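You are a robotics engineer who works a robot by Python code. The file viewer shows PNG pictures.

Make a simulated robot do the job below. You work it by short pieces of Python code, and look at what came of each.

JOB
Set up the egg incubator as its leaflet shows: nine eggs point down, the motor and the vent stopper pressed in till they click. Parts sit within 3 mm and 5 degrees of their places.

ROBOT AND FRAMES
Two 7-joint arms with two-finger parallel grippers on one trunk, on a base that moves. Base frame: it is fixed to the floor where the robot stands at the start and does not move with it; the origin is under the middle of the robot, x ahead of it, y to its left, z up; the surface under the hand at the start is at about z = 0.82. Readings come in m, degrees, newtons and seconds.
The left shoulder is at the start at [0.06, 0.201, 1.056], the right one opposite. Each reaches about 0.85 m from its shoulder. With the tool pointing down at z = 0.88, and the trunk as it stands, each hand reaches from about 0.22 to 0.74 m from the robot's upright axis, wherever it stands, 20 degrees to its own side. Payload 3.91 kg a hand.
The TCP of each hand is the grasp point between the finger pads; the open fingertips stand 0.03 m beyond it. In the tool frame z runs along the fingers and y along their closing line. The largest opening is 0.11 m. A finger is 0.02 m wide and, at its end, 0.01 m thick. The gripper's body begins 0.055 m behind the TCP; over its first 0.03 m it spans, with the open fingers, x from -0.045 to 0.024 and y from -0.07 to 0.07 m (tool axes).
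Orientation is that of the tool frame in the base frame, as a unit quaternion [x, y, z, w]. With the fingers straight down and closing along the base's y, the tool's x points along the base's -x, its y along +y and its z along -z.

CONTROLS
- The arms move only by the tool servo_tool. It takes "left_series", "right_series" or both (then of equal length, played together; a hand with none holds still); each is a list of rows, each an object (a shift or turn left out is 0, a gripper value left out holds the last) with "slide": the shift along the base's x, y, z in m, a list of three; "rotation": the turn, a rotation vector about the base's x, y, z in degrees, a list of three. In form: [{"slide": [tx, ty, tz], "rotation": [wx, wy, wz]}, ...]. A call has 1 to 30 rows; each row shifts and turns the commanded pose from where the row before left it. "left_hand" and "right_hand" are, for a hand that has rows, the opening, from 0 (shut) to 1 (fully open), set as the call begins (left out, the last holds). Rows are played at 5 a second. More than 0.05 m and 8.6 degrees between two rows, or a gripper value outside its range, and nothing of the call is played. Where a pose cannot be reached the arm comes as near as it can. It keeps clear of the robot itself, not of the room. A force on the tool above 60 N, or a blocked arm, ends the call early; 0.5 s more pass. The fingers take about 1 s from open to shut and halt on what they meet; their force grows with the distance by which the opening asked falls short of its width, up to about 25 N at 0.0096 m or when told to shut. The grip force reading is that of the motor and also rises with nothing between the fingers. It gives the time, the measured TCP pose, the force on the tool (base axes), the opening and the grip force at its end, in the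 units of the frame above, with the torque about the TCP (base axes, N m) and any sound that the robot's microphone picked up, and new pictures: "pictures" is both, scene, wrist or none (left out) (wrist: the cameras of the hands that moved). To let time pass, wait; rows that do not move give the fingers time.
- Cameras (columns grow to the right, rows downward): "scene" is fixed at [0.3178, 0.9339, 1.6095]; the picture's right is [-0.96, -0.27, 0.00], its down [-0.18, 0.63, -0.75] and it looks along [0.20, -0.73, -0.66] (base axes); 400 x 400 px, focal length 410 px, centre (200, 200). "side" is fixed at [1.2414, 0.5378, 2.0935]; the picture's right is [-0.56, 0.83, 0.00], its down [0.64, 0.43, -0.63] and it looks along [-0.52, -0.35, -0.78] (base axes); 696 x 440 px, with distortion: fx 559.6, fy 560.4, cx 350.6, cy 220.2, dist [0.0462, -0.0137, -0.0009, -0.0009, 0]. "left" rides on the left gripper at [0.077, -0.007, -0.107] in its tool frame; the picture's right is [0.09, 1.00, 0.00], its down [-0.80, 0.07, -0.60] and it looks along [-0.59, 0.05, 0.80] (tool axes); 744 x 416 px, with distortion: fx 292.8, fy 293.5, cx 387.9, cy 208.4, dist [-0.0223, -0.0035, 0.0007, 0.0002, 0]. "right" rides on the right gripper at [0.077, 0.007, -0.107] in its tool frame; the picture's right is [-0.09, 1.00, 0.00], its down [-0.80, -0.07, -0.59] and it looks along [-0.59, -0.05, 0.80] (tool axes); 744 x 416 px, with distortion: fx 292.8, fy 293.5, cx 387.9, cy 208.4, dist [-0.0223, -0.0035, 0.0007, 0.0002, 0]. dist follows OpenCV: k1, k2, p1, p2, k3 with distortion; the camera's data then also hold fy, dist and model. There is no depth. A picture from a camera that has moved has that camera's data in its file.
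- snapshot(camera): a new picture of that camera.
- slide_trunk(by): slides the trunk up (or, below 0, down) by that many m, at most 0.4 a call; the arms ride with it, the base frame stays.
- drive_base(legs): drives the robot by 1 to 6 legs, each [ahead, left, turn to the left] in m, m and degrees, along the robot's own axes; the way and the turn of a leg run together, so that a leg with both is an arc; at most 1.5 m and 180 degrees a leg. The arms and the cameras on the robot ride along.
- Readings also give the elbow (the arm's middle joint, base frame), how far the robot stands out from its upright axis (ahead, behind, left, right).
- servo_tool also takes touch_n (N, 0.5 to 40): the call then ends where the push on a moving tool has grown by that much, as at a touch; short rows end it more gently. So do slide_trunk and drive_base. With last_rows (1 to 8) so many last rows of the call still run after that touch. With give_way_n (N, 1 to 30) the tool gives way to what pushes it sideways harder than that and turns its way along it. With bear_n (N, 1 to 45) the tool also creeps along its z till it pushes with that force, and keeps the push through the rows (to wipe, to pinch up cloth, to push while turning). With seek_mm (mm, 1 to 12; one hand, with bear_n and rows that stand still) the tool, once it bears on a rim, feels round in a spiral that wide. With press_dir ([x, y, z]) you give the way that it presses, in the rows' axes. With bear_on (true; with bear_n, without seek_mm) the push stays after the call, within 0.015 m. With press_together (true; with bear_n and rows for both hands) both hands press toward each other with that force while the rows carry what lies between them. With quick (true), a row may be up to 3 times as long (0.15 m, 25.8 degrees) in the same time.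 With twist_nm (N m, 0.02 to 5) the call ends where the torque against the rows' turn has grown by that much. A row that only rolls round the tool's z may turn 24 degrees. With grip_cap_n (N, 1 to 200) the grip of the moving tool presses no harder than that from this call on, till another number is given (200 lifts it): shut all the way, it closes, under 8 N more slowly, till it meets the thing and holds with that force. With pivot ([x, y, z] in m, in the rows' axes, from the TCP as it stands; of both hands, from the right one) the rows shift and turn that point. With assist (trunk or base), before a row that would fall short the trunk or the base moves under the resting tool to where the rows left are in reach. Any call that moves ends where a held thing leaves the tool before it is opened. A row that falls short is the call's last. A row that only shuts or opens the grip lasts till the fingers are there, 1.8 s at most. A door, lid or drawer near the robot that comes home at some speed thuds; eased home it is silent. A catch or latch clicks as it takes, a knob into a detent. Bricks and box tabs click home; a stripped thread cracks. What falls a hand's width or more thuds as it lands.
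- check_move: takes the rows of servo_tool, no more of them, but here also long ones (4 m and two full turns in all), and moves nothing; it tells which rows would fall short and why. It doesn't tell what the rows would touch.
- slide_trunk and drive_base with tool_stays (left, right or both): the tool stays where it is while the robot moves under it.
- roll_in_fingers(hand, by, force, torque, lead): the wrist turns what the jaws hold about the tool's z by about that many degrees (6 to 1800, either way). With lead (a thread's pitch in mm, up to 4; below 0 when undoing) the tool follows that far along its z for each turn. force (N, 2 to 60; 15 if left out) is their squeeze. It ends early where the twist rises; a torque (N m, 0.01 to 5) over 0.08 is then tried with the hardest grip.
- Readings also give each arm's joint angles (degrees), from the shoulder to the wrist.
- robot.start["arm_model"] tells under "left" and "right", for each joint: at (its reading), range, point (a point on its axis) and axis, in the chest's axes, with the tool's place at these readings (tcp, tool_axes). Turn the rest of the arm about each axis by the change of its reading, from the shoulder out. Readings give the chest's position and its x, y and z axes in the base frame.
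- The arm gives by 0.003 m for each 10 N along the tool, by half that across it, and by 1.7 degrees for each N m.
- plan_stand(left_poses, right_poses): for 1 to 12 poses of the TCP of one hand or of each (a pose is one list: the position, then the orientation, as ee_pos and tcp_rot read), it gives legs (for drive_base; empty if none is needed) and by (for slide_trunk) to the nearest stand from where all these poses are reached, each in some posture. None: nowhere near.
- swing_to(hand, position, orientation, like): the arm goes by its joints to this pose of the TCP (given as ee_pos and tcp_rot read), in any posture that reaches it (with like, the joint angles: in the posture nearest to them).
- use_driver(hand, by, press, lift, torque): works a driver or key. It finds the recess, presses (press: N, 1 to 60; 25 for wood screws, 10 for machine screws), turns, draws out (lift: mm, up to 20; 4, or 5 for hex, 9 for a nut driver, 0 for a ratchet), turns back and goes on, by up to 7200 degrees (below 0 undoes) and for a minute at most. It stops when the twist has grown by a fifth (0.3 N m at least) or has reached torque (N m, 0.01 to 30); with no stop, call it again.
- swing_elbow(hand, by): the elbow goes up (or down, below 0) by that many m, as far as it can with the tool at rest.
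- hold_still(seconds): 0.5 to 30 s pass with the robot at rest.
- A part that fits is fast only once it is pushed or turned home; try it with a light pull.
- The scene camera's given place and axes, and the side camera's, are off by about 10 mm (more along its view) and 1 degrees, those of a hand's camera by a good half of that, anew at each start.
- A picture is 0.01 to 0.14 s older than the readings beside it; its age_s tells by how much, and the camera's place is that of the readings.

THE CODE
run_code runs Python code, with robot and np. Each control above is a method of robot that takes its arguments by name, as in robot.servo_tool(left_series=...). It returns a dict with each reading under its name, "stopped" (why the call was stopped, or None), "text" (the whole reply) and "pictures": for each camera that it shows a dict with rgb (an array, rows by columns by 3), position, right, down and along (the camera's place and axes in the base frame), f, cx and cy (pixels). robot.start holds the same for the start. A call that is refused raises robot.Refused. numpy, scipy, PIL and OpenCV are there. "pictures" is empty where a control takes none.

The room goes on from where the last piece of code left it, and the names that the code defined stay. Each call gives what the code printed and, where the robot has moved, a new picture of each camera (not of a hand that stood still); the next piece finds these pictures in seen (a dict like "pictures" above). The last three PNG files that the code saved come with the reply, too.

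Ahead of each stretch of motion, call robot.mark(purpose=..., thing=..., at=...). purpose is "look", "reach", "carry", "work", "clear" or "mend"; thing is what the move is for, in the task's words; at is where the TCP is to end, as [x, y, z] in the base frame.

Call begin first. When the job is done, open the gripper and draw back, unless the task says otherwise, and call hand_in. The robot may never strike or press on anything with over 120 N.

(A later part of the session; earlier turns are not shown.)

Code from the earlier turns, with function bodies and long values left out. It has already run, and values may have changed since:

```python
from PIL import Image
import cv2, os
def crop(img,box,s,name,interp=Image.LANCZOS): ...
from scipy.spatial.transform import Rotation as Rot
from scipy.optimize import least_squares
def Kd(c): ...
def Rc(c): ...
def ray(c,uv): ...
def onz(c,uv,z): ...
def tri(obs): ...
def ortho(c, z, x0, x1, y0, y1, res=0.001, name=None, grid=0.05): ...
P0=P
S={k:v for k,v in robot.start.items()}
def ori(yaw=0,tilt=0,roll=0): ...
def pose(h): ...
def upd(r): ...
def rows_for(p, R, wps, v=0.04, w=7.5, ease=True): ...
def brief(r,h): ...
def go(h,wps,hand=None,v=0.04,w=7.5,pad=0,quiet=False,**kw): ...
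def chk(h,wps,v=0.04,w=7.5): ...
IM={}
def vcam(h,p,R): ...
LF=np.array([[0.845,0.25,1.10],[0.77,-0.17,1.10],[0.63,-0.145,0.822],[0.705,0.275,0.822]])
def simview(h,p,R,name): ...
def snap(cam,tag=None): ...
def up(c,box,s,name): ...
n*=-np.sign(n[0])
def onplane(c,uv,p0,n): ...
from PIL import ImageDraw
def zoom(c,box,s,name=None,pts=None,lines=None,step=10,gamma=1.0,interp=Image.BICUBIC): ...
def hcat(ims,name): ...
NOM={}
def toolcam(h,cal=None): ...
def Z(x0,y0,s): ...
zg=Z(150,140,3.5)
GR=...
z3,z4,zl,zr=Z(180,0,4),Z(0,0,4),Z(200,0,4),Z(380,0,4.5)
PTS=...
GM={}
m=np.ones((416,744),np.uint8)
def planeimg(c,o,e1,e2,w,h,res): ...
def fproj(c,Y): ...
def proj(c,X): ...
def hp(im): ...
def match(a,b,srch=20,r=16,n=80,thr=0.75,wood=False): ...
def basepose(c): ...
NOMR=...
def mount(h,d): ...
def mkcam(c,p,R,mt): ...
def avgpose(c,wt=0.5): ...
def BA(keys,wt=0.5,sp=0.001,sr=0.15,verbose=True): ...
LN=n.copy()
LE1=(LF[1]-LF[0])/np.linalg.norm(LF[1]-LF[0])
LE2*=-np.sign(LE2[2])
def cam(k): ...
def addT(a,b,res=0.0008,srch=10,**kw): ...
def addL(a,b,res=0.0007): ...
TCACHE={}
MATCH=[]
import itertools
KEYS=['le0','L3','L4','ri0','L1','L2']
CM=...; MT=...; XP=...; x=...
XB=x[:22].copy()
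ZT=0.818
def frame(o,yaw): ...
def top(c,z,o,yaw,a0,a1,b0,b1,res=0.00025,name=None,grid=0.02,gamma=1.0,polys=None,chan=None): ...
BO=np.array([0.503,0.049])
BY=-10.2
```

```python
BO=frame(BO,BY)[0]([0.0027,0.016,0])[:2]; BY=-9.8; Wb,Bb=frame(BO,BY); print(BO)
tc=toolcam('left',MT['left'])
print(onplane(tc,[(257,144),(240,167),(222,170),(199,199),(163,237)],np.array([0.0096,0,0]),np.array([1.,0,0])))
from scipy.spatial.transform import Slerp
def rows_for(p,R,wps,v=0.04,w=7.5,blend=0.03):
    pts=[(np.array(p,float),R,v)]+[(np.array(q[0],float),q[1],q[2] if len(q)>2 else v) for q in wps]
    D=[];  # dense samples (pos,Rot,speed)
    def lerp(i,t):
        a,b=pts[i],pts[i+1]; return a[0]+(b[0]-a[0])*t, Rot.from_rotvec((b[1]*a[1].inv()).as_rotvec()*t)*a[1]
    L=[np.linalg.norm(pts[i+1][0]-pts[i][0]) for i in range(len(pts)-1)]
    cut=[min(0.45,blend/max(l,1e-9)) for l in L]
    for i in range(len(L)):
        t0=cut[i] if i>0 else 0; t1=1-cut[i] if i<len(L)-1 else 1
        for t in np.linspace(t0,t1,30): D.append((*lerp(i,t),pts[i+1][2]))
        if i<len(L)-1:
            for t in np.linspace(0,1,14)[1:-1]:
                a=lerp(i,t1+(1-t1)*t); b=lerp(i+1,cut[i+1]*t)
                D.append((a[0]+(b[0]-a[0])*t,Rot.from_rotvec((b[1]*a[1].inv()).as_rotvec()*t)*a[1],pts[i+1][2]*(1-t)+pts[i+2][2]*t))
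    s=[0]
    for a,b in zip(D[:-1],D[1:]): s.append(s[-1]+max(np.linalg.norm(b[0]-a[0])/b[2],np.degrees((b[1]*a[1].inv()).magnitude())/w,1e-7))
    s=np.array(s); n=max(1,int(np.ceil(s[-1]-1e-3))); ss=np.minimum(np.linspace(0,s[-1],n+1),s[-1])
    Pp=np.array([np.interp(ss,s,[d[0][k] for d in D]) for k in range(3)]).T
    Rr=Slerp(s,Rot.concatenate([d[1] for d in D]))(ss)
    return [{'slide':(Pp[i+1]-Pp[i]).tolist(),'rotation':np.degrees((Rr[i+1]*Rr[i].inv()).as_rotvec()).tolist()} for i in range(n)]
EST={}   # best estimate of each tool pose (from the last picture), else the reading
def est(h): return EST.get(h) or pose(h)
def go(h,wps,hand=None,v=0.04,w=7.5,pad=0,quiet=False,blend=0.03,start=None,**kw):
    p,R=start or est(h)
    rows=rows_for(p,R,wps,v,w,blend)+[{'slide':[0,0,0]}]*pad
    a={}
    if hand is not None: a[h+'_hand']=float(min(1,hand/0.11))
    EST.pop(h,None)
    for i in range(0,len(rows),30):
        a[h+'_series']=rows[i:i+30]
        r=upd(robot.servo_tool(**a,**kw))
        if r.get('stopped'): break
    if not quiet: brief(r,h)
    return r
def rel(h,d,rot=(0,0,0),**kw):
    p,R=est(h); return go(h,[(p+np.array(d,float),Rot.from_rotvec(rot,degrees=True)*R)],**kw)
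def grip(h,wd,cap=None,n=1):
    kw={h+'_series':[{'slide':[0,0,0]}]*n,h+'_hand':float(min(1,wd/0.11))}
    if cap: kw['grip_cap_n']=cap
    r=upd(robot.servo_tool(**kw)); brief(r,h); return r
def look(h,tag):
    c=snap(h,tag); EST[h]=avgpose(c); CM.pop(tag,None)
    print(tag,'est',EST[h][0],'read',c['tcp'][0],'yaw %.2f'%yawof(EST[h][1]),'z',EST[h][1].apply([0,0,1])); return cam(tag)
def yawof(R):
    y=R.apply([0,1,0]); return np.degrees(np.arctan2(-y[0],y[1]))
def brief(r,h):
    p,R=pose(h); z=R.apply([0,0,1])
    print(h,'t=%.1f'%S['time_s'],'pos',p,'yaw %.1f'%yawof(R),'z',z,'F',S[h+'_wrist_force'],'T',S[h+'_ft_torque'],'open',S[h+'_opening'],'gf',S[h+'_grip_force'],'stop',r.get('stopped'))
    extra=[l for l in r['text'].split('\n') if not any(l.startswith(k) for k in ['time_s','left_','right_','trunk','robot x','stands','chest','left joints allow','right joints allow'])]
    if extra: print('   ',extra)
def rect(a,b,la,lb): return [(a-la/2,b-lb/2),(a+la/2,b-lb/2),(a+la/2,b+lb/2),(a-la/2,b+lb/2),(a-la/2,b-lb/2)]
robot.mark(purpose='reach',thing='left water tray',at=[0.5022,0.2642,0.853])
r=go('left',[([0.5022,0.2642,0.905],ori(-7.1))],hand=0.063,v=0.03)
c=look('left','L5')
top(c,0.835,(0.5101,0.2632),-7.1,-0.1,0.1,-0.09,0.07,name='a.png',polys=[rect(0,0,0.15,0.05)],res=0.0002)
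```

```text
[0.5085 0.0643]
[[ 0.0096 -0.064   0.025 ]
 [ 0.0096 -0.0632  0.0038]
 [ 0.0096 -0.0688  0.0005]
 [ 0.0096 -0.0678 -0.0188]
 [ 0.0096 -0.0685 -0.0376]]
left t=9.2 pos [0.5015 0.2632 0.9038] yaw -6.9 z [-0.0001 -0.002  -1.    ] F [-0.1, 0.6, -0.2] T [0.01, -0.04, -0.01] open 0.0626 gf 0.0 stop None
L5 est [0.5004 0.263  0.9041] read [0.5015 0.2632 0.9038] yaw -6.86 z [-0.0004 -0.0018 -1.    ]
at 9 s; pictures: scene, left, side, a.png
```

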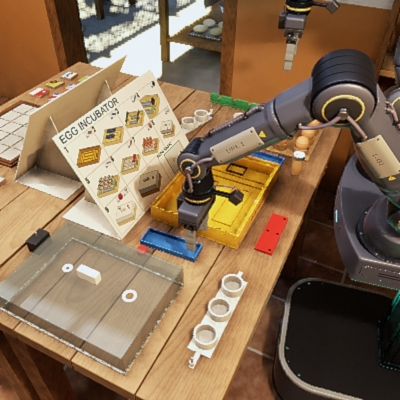

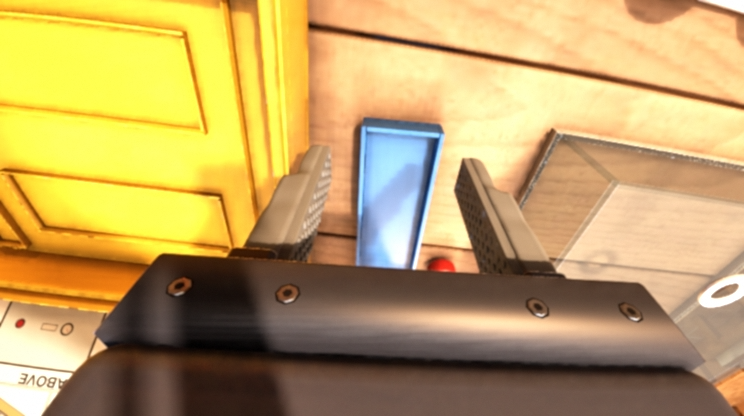

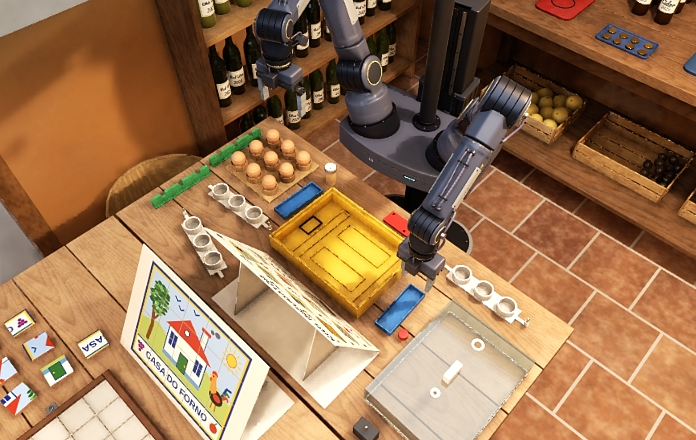

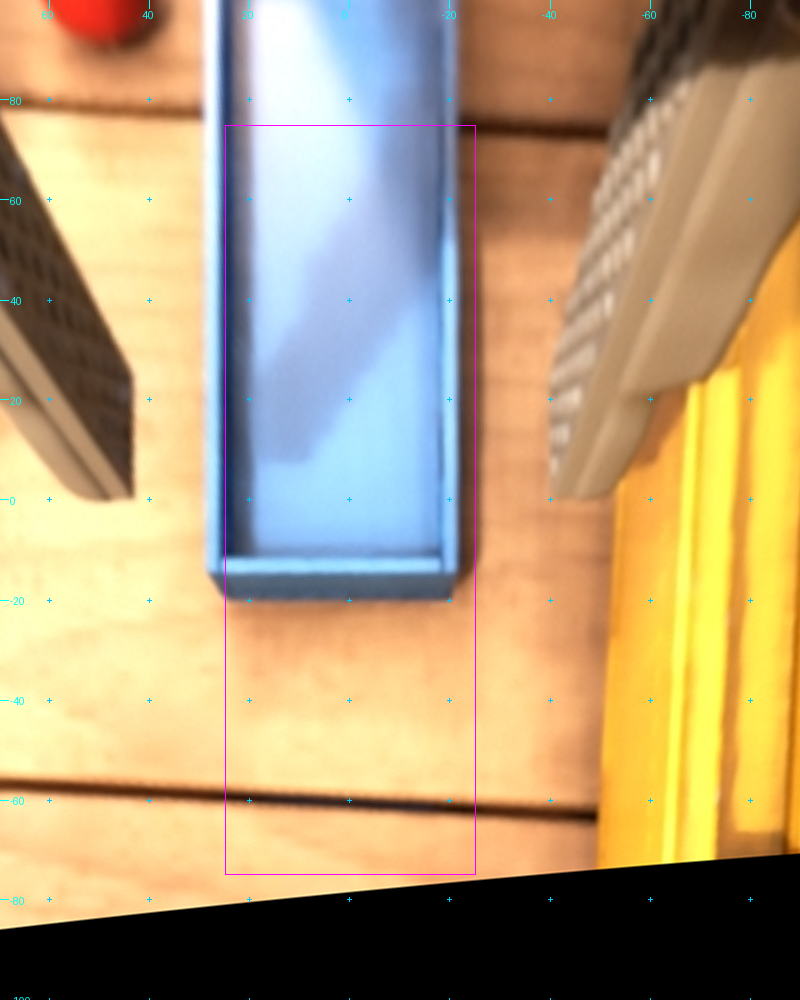

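```python
s1=snap('side','si1'); c1=snap('scene','sc1'); c=look('left','L5b')
d=np.abs(s1['rgb'].astype(int)-P0['side']['rgb'].astype(int)).sum(2)
hcat([zoom(s1,(140,110,560,440),2,step=0),zoom({'rgb':np.clip(d,0,255)},(140,110,560,440),2,step=0).convert('RGB')],'a.png')
print(np.abs(IM['L5b']['rgb'].astype(int)-IM['L5']['rgb'].astype(int)).mean())
top(c,0.835,(0.5101,0.2632),-7.1,-0.06,0.16,-0.09,0.09,name='b.png',polys=[rect(0.0605,0.0035,0.15,0.05)],res=0.0002)
top(c,0.827,BO,BY,-0.1,0.12,-0.05,0.2,name='c.png',polys=[rect(a,0,0.053,0.153) for a in(-0.052,0.052)],gamma=1.6)
```

```text
L5b est [0.5004 0.263  0.9041] read [0.5015 0.2632 0.9038] yaw -6.86 z [-0.0004 -0.0018 -1.    ]
5.873583755514199
at 9 s; pictures: a.png, b.png, c.png
```

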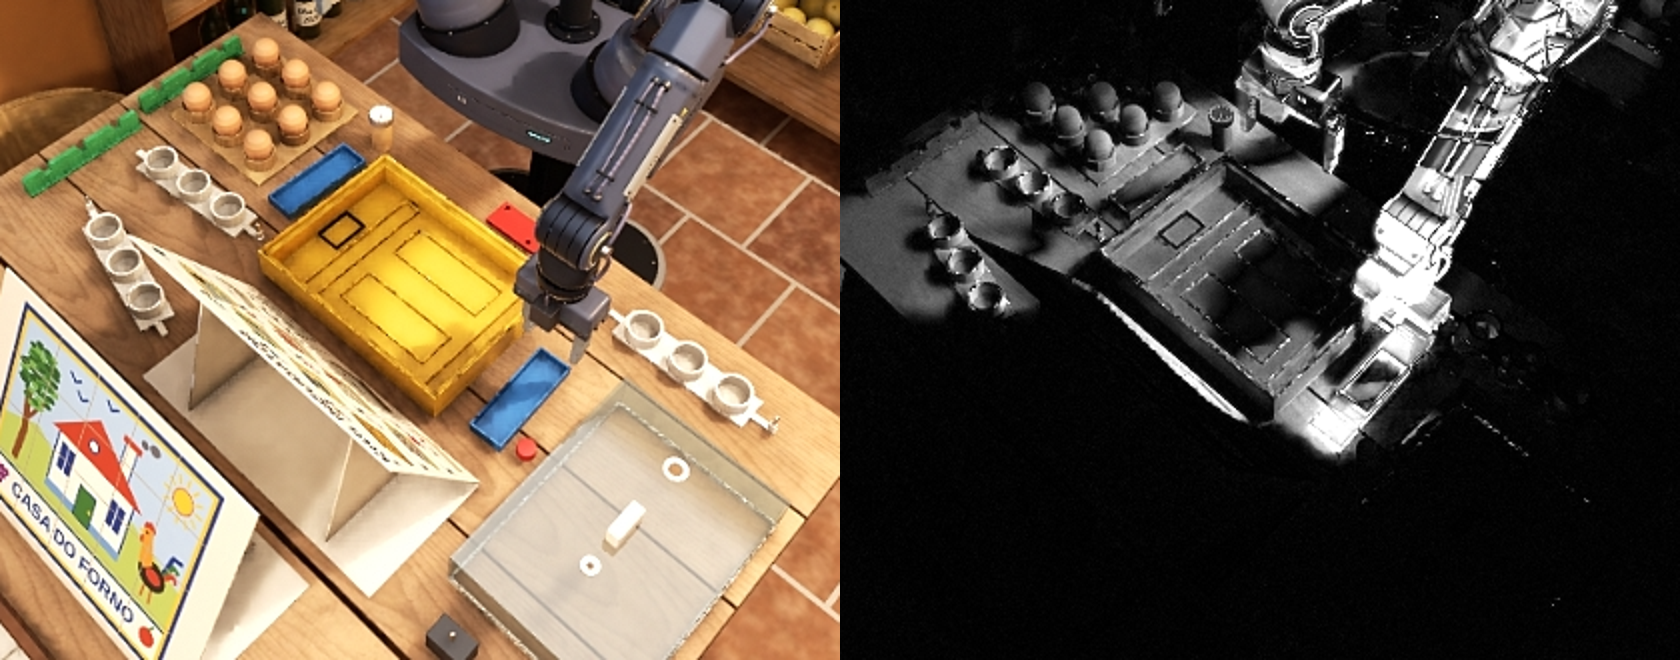

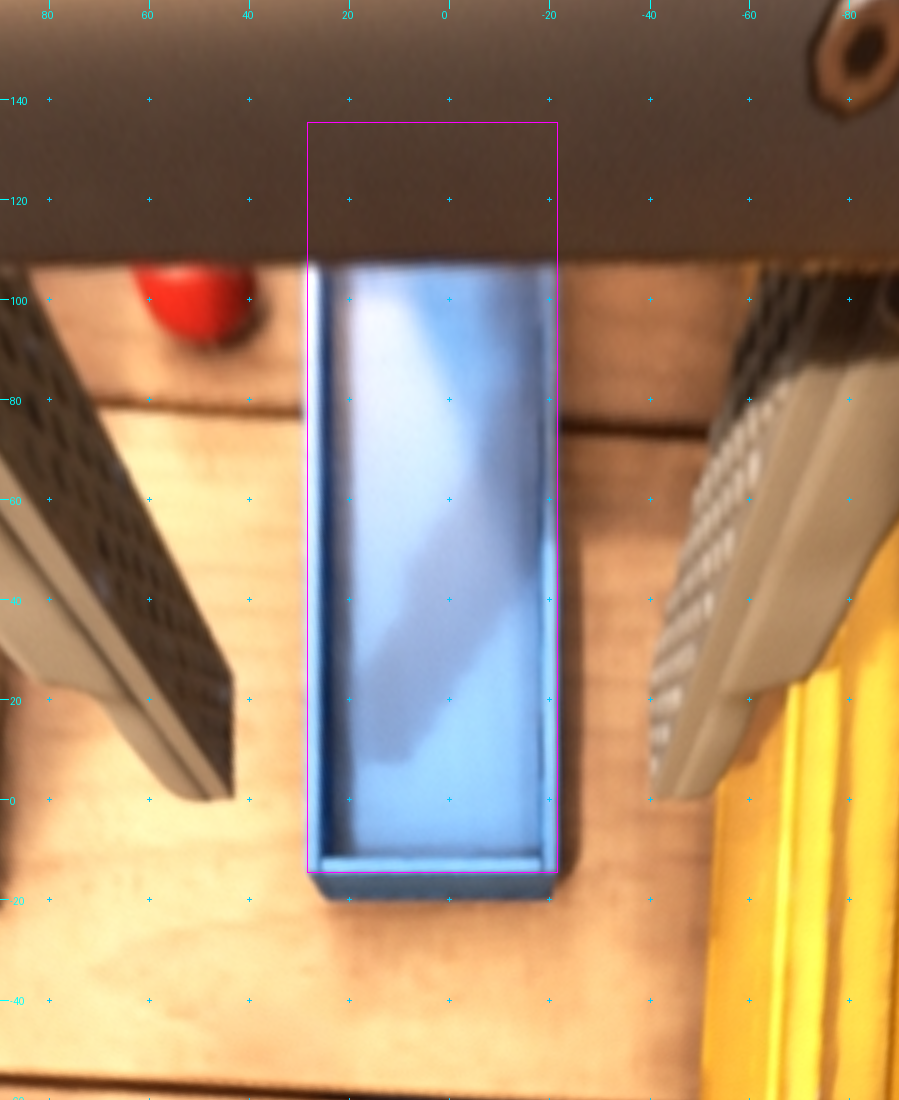

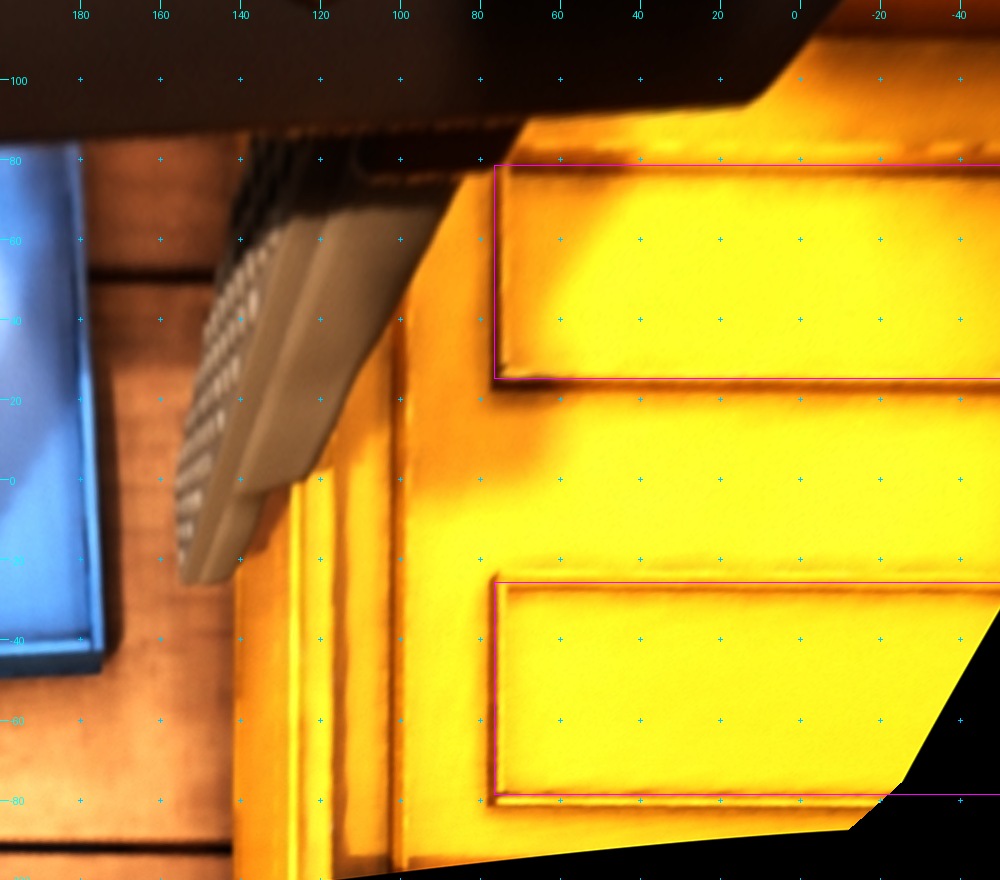

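```python
Wt,_=frame((0.5101,0.2632),-7.1)
g=Wt([0.0525,0.0035,0.8535]); print(g)
robot.mark(purpose='reach',thing='left water tray',at=g.tolist())
r=go('left',[(g+[0,0,0.035],ori(-7.0)),(g,ori(-7.0),0.015)],v=0.025,blend=0.015)
c=look('left','L6')
top(c,0.835,g,-7.0,-0.09,0.06,-0.07,0.07,name='a.png',polys=[rect(0.008,0,0.15,0.05)],res=0.0002)
```

```text
[0.5626 0.2602 0.8535]
left t=11.0 pos [0.5631 0.2592 0.8535] yaw -6.9 z [-0.0021 -0.0019 -1.    ] F [0.6, -0.1, -0.7] T [-0.01, -0.02, 0.04] open 0.0626 gf 0.1 stop None
L6 est [0.5623 0.2595 0.8533] read [0.5631 0.2592 0.8535] yaw -6.83 z [-0.0019 -0.0017 -1.    ]
at 11 s; pictures: scene, left, side, a.png
```

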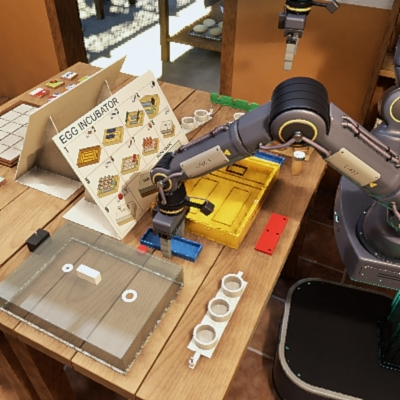

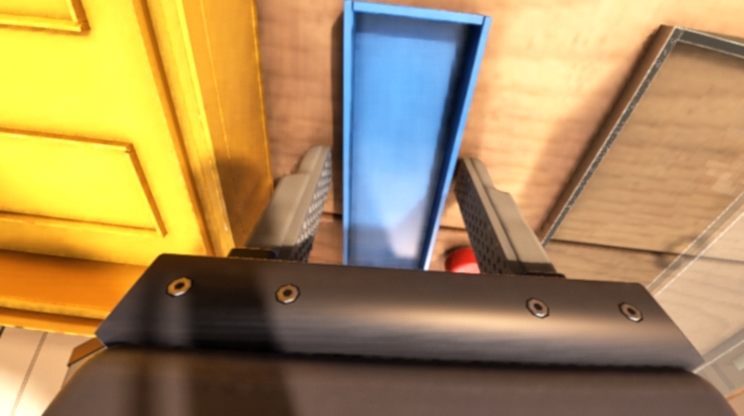

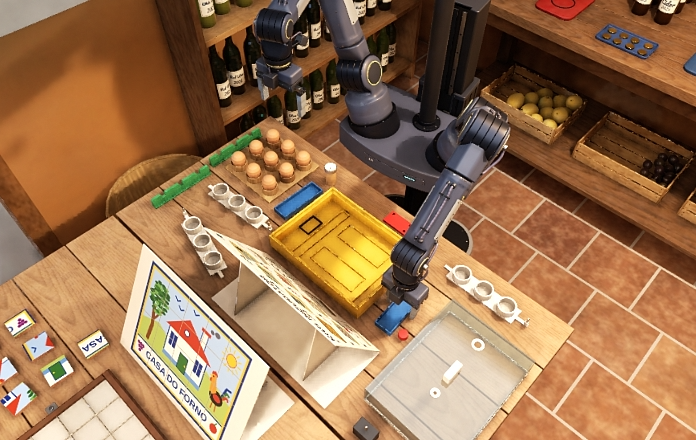

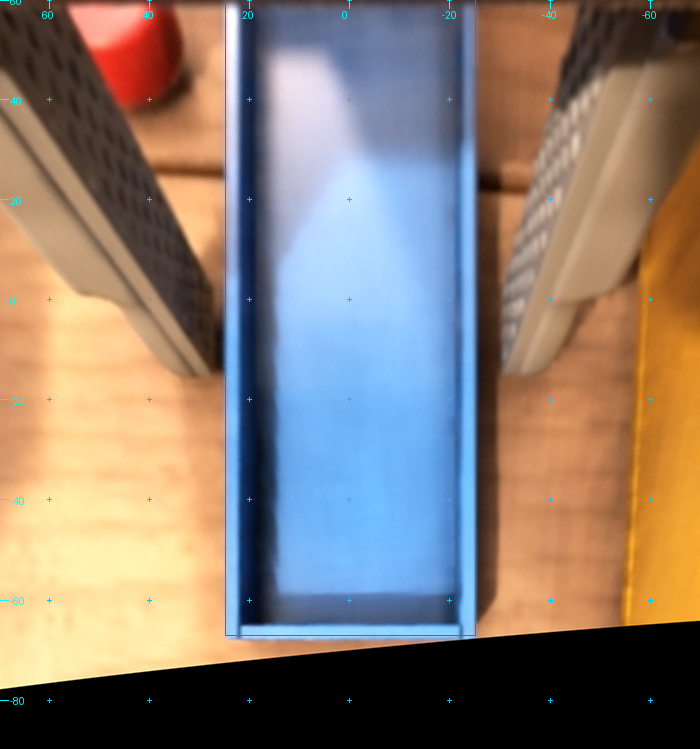

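```python
r=grip('left',0,cap=14)
c=look('left','L7')
tp,tR=EST['left']
top(c,0.835,tp,yawof(tR),-0.09,0.06,-0.07,0.07,name='a.png',polys=[rect(0.008,0,0.15,0.05)],res=0.0002)
for yw,b in((BY-90,0.008),(BY+90,-0.008)):
    t=Wb([0.052,b,0.875])
    W=[(tp+[0,0,0.085],tR),(t+[0,0,0.065],ori(yw)),(t,ori(yw))]
    print(t,len(rows_for(tp,tR,W))); chk('left',W)
print(S['left_joint angles'])
print(robot.plan_stand(left_poses=[[0.88,0.335,0.87]+ori(-5).as_quat().tolist()])['text'])
```

```text
left t=12.2 pos [0.5632 0.2592 0.854 ] yaw -6.9 z [ 0.004  -0.0002 -1.    ] F [-0.6, -0.7, 1.1] T [0.0, -0.08, -0.05] open 0.0493 gf 12.2 stop None
L7 est [0.5629 0.2603 0.8538] read [0.5632 0.2592 0.854 ] yaw -6.81 z [ 0.0027 -0.0008 -1.    ]
[0.5611 0.0633 0.875 ] 16
every row is in reach
[0.5584 0.0475 0.875 ] 15
every row is in reach
[2.6, 50.2, -5.8, 78.2, -20.0, 51.0, -0.6]
legs: [[0.225, 0.225, 0.0], [0.0, 0.0, -60.0]]
by: -0.3
at 12 s; pictures: scene, left, side, a.png
```

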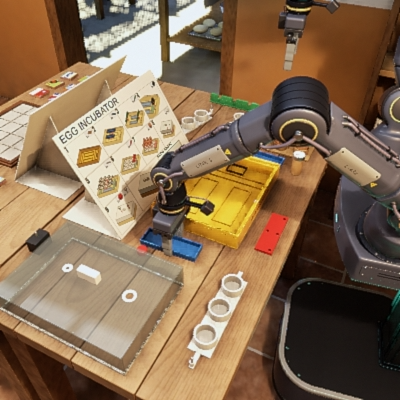

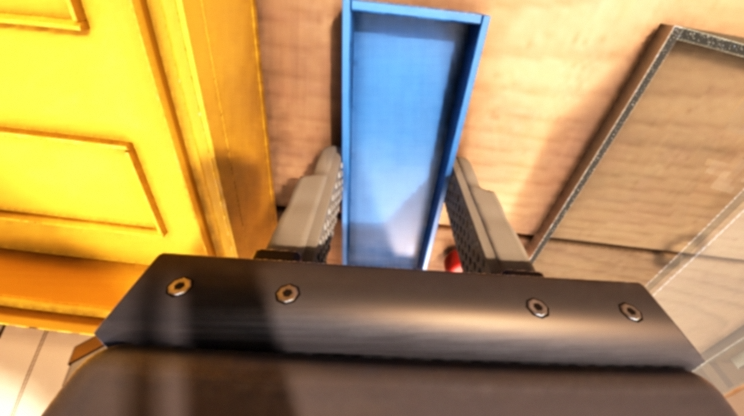

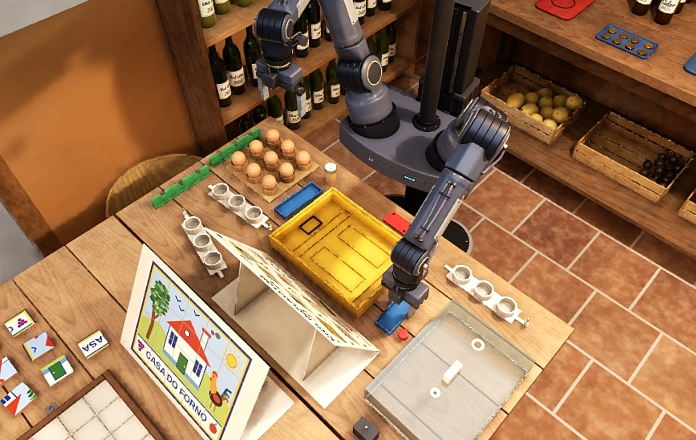

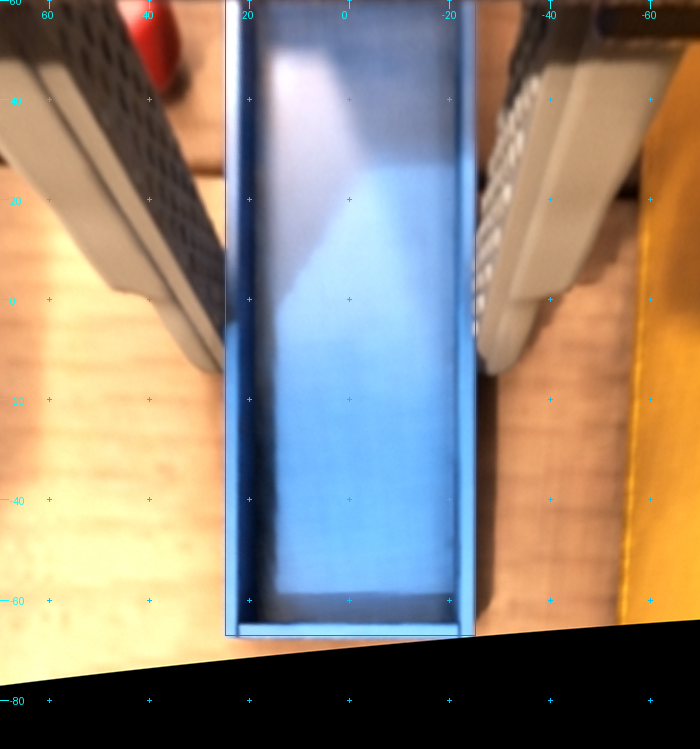

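```python
t=Wb([0.052,0.0077,0.872])
robot.mark(purpose='carry',thing='left water tray',at=[t[0],t[1],0.858])
r=go('left',[(tp+[0,0,0.085],tR,0.03),(t+[0,0,0.068],ori(BY-90)),(t,ori(BY-90),0.025)])
c=look('left','L8')
BP=[rect(a,0,0.053,0.153) for a in(-0.052,0.052)]+[rect(0,b,0.204,0.0245) for b in(-0.1165,0.1165)]+[rect(0,-0.1593,0.052,0.034)]
top(c,0.827,BO,BY,-0.11,0.12,-0.13,0.13,name='a.png',polys=BP,gamma=1.6,res=0.0002)
```

```text
left t=16.7 pos [0.5632 0.0624 0.8719] yaw -99.8 z [-0.0023  0.0059 -1.    ] F [-0.8, 0.5, -0.2] T [0.0, 0.02, -0.01] open 0.0493 gf 12.3 stop None
L8 est [0.5635 0.0623 0.8714] read [0.5632 0.0624 0.8719] yaw -99.80 z [-0.0013  0.0059 -1.    ]
at 17 s; pictures: scene, left, side, a.png
```

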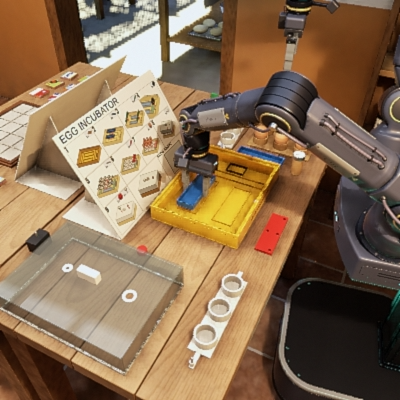

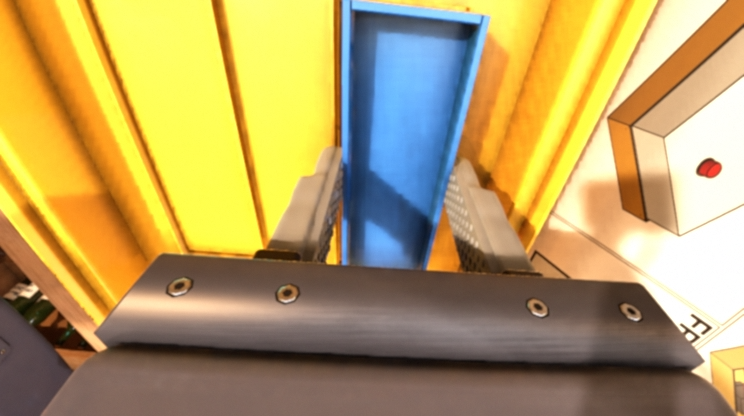

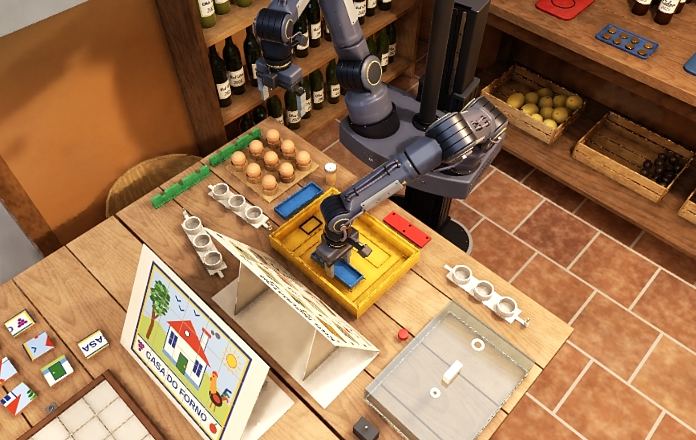

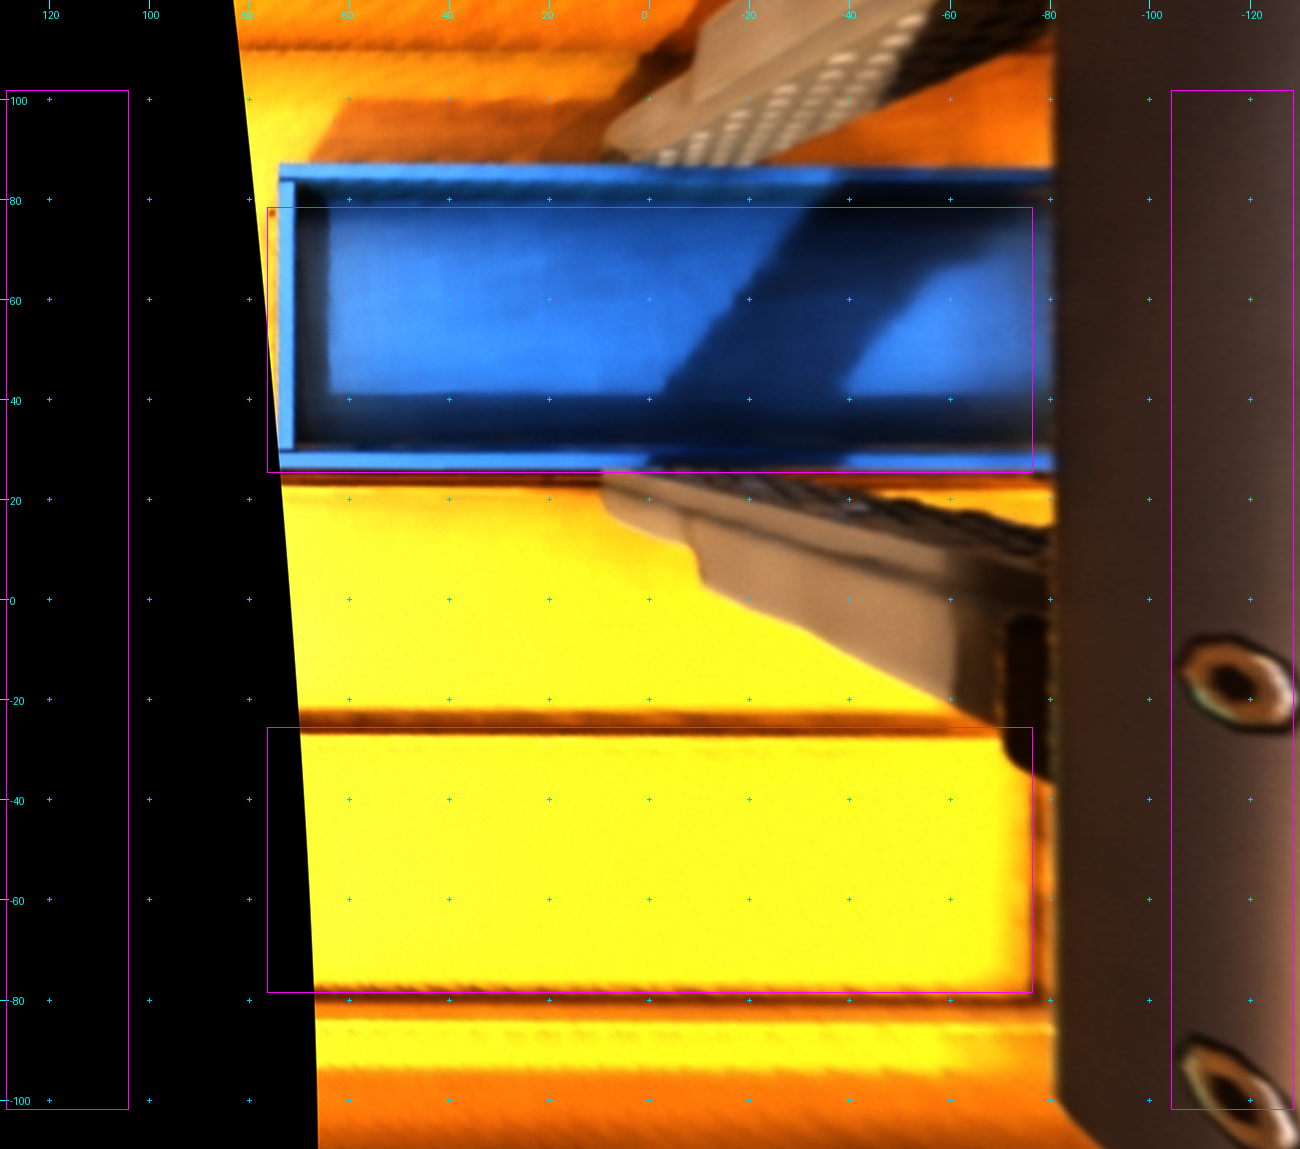

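```python
t=Wb([0.0522,0.0064,0.856])
r=go('left',[(t+[0,0,0.011],ori(BY-90)),(t,ori(BY-90))],v=0.004,blend=0.002,touch_n=3)
c=look('left','L9'); print(Bb(EST['left'][0]))
top(c,0.827,BO,BY,-0.11,0.12,-0.1,0.1,name='a.png',polys=BP,gamma=1.6,res=0.0002)
```

```text
left t=17.9 pos [0.561  0.061  0.8675] yaw -99.8 z [ 0.001  -0.0043 -1.    ] F [0.3, 0.4, 0.1] T [0.02, -0.01, -0.05] open 0.0493 gf 11.9 stop stopped in row 4 (left hand): the force on the tool changed by as much as was asked; the commanded pose now lies on the row's line, as far along as the tool got
    ["stopped in row 4 (left hand): the force on the tool changed by as much as was asked; the commanded pose now lies on the row's line, as far along as the tool got"]
L9 est [0.5606 0.0614 0.8671] read [0.561  0.061  0.8675] yaw -99.82 z [ 0.0008 -0.0035 -1.    ]
[0.0519 0.006  0.8671]
at 18 s; pictures: scene, left, side, a.png
```

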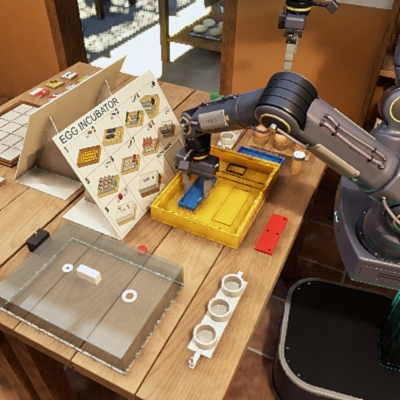

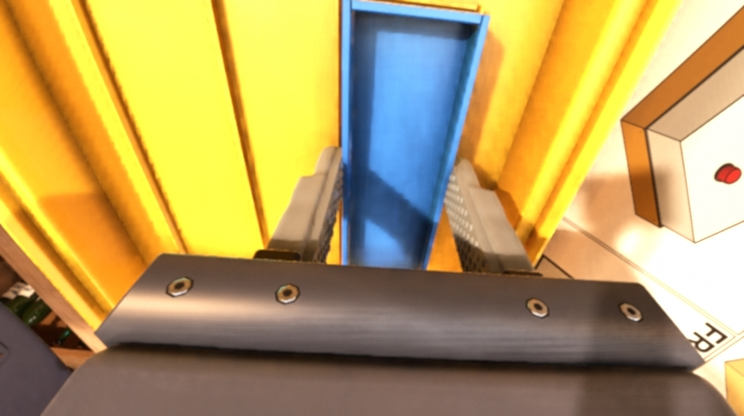

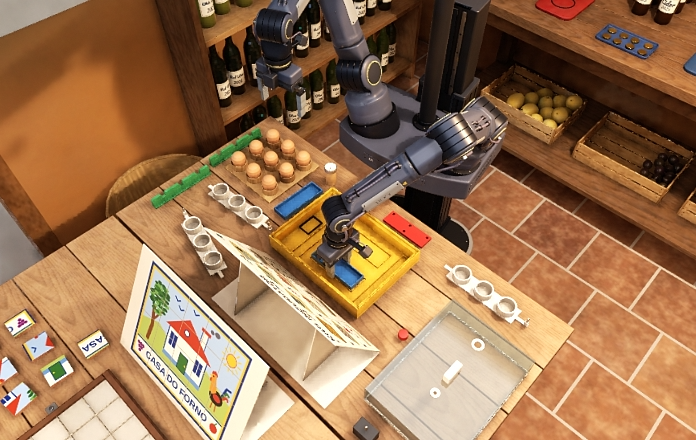

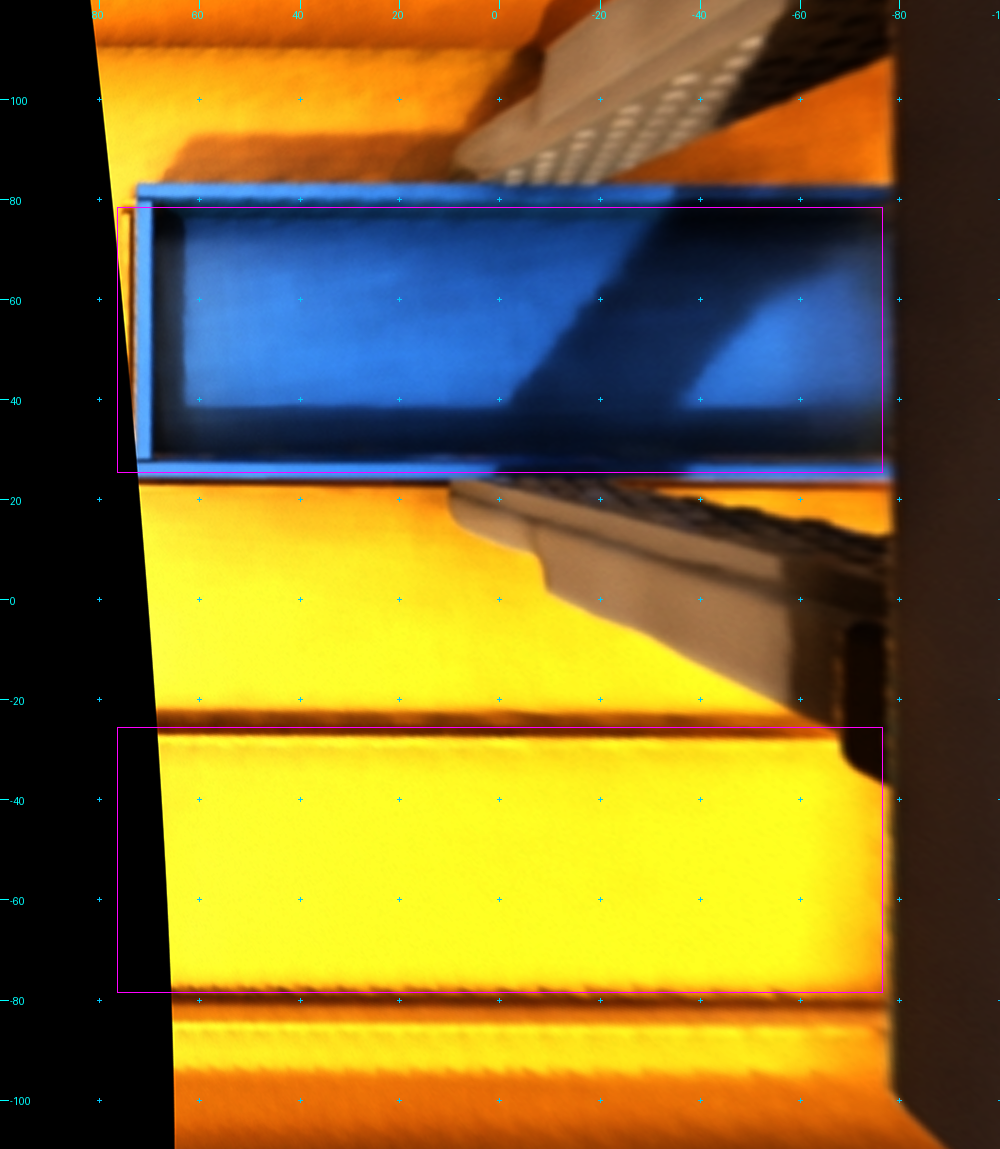

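```python
print(r['text'])
ims=[zoom(IM[k],(330,0,520,60),8,gamma=1.5) for k in('L8','L9')]
o=Image.new('RGB',(ims[0].width,ims[0].height*2));o.paste(ims[0],(0,0));o.paste(ims[1],(0,ims[0].height));o.save('a.png')
for k in('L8','L9'): print(Bb(cam(k)['position']))
hcat([top(cam(k),0.829,BO,BY,-0.09,0.09,0.05,0.11,polys=BP,gamma=1.6,res=0.0002,grid=0.01) for k in('L3','L4','L5','L6','L8','L9')],'b.png')
```

```text
time_s: 17.9
left_ee_pos: [0.561, 0.061, 0.8675]
left_tcp_rot: [0.765, 0.644, -0.001, 0.002]
left_wrist_force: [0.3, 0.4, 0.1]
left_ft_torque: [0.02, -0.01, -0.05]
left_opening: 0.0493
left_grip_force: 11.9
left_joint angles: [-7.7, 58.7, 13.0, 74.5, -36.1, 58.6, -62.5]
left_elbow: [0.3446, 0.2234, 1.232]
right_ee_pos: [0.3786, -0.2354, 1.1581]
right_tcp_rot: [0.001, 1.0, 0.0, -0.001]
right_wrist_force: [0.5, 0.7, -0.6]
right_ft_torque: [-0.03, -0.02, -0.01]
right_opening: 0.1098
right_grip_force: 0.2
right_joint angles: [2.9, 2.6, 16.8, 94.3, -20.2, 88.2, 15.5]
right_elbow: [0.0762, -0.318, 1.3741]
left joints allow a turn about the tool's z of: [120.0, -290.0]
trunk travel left (down, up): [-0.5, 0.09]
robot x, y, heading: [0.0007, 0.0021, 0.0]
stands out: [0.62, 0.287, 0.298, 0.388]
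chest position: [0.0025, -0.0001, 1.056]
chest axes: [[1.0, 0.0, -0.002], [0.0, 1.0, 0.0004], [0.002, -0.0004, 1.0]]
stopped in row 4 (left hand): the force on the tool changed by as much as was asked; the commanded pose now lies on the row's line, as far along as the tool got
[0.0451 0.0779 0.9701]
[0.0421 0.0774 0.9651]
at 18 s; pictures: a.png, b.png
```

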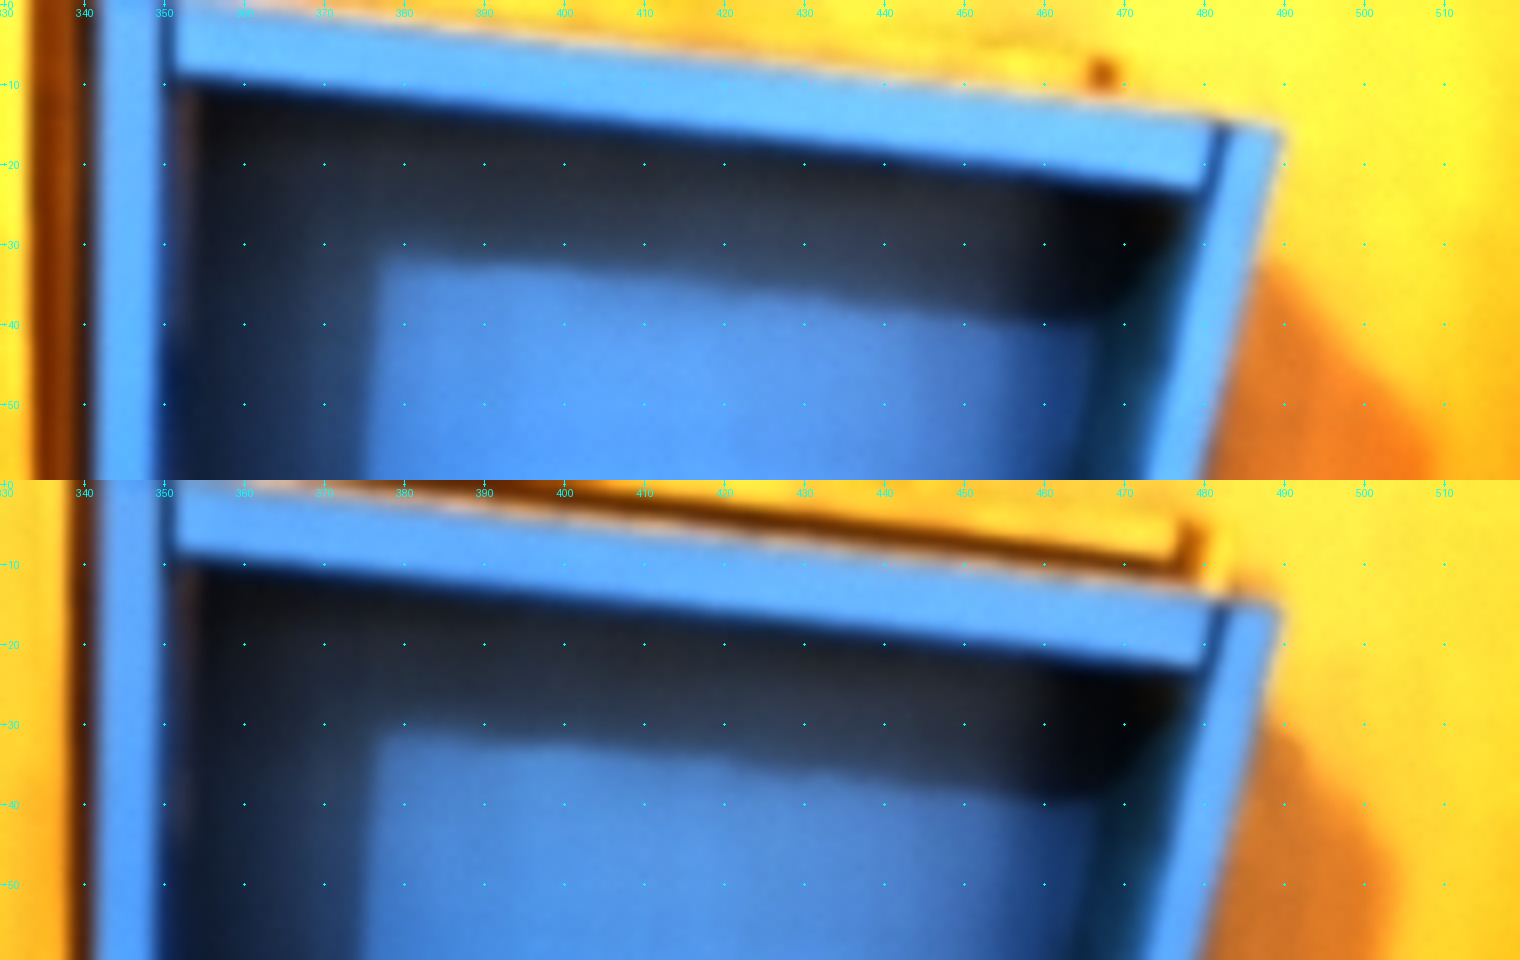

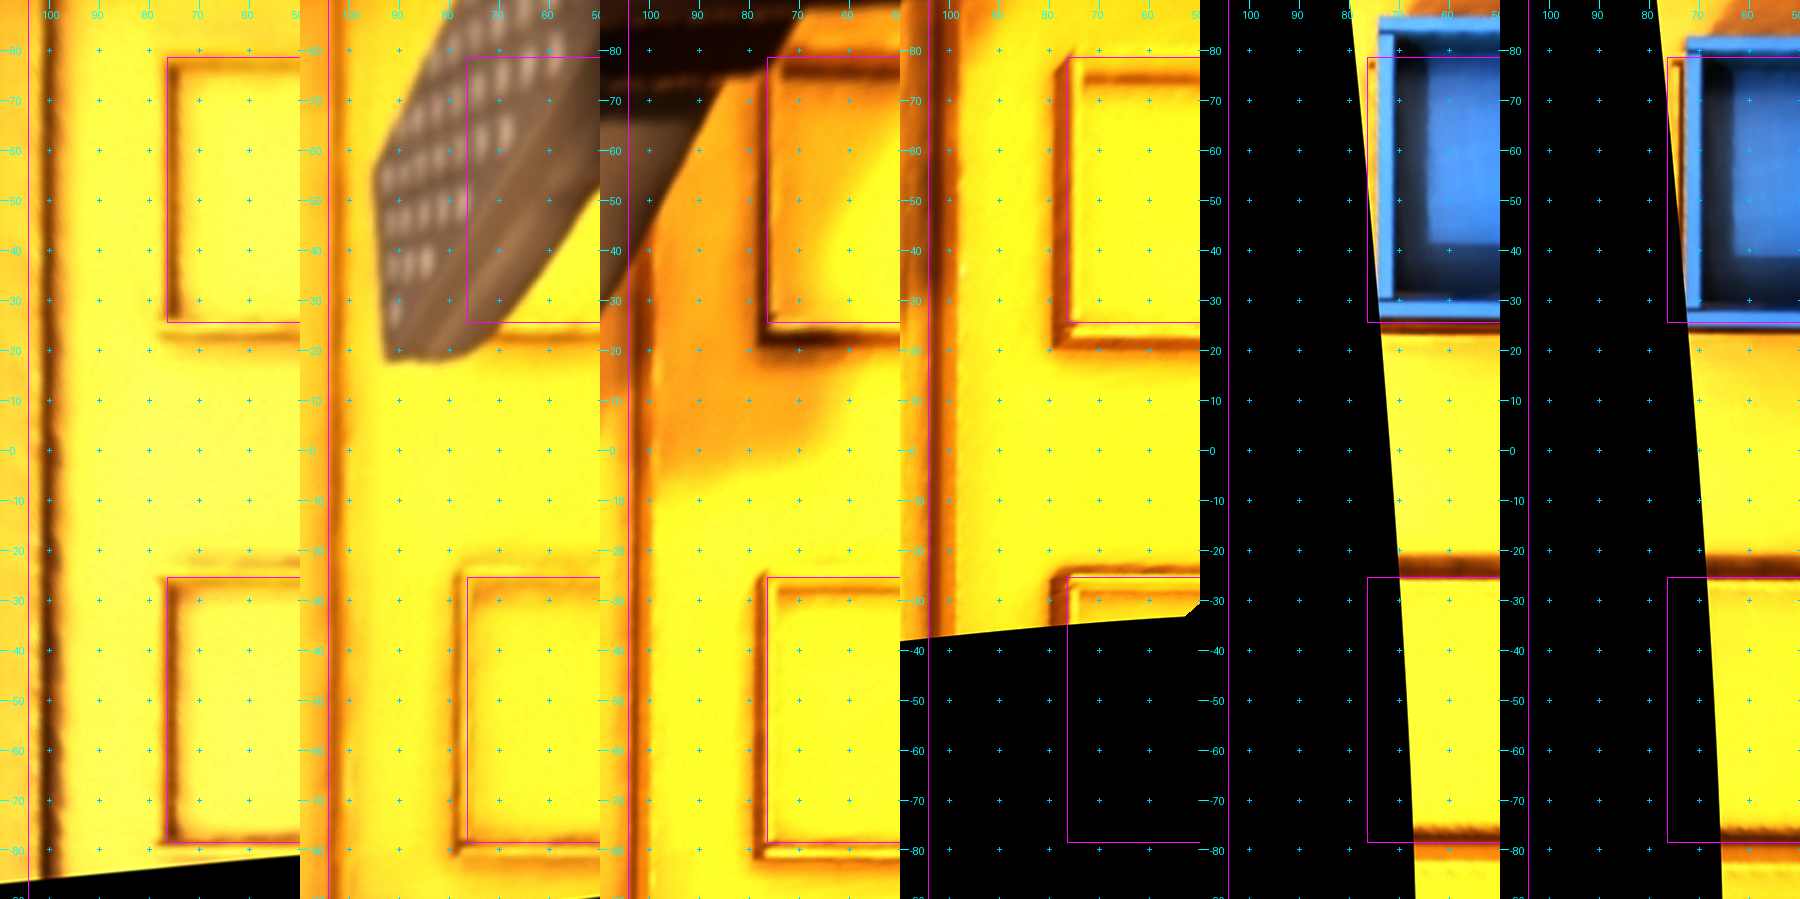

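```python
def bvec(a,b,z=0): return Wb([a,b,z])-Wb([0,0,0])
p,R=EST['left']
r=go('left',[(p+bvec(-0.001,-0.0002,-0.001),R),(p+bvec(-0.001,-0.0002,-0.011),R)],v=0.002,blend=0.001,touch_n=4)
c=look('left','L10'); print(Bb(EST['left'][0]))
top(c,0.830,BO,BY,-0.1,0.1,-0.1,0.1,name='a.png',polys=BP,gamma=1.6,res=0.0002)
```

```text
left t=19.4 pos [0.559  0.062  0.8634] yaw -100.0 z [ 0.001  -0.0043 -1.    ] F [0.6, -1.2, -0.2] T [-0.03, 0.02, -0.01] open 0.0493 gf 11.8 stop stopped in row 5 (left hand): the force on the tool changed by as much as was asked; the commanded pose now lies on the row's line, as far along as the tool got
    ["stopped in row 5 (left hand): the force on the tool changed by as much as was asked; the commanded pose now lies on the row's line, as far along as the tool got"]
L10 est [0.5582 0.0626 0.8632] read [0.559  0.062  0.8634] yaw -99.92 z [ 0.0005 -0.0037 -1.    ]
[0.0493 0.0068 0.8632]
at 19 s; pictures: scene, left, side, a.png
```

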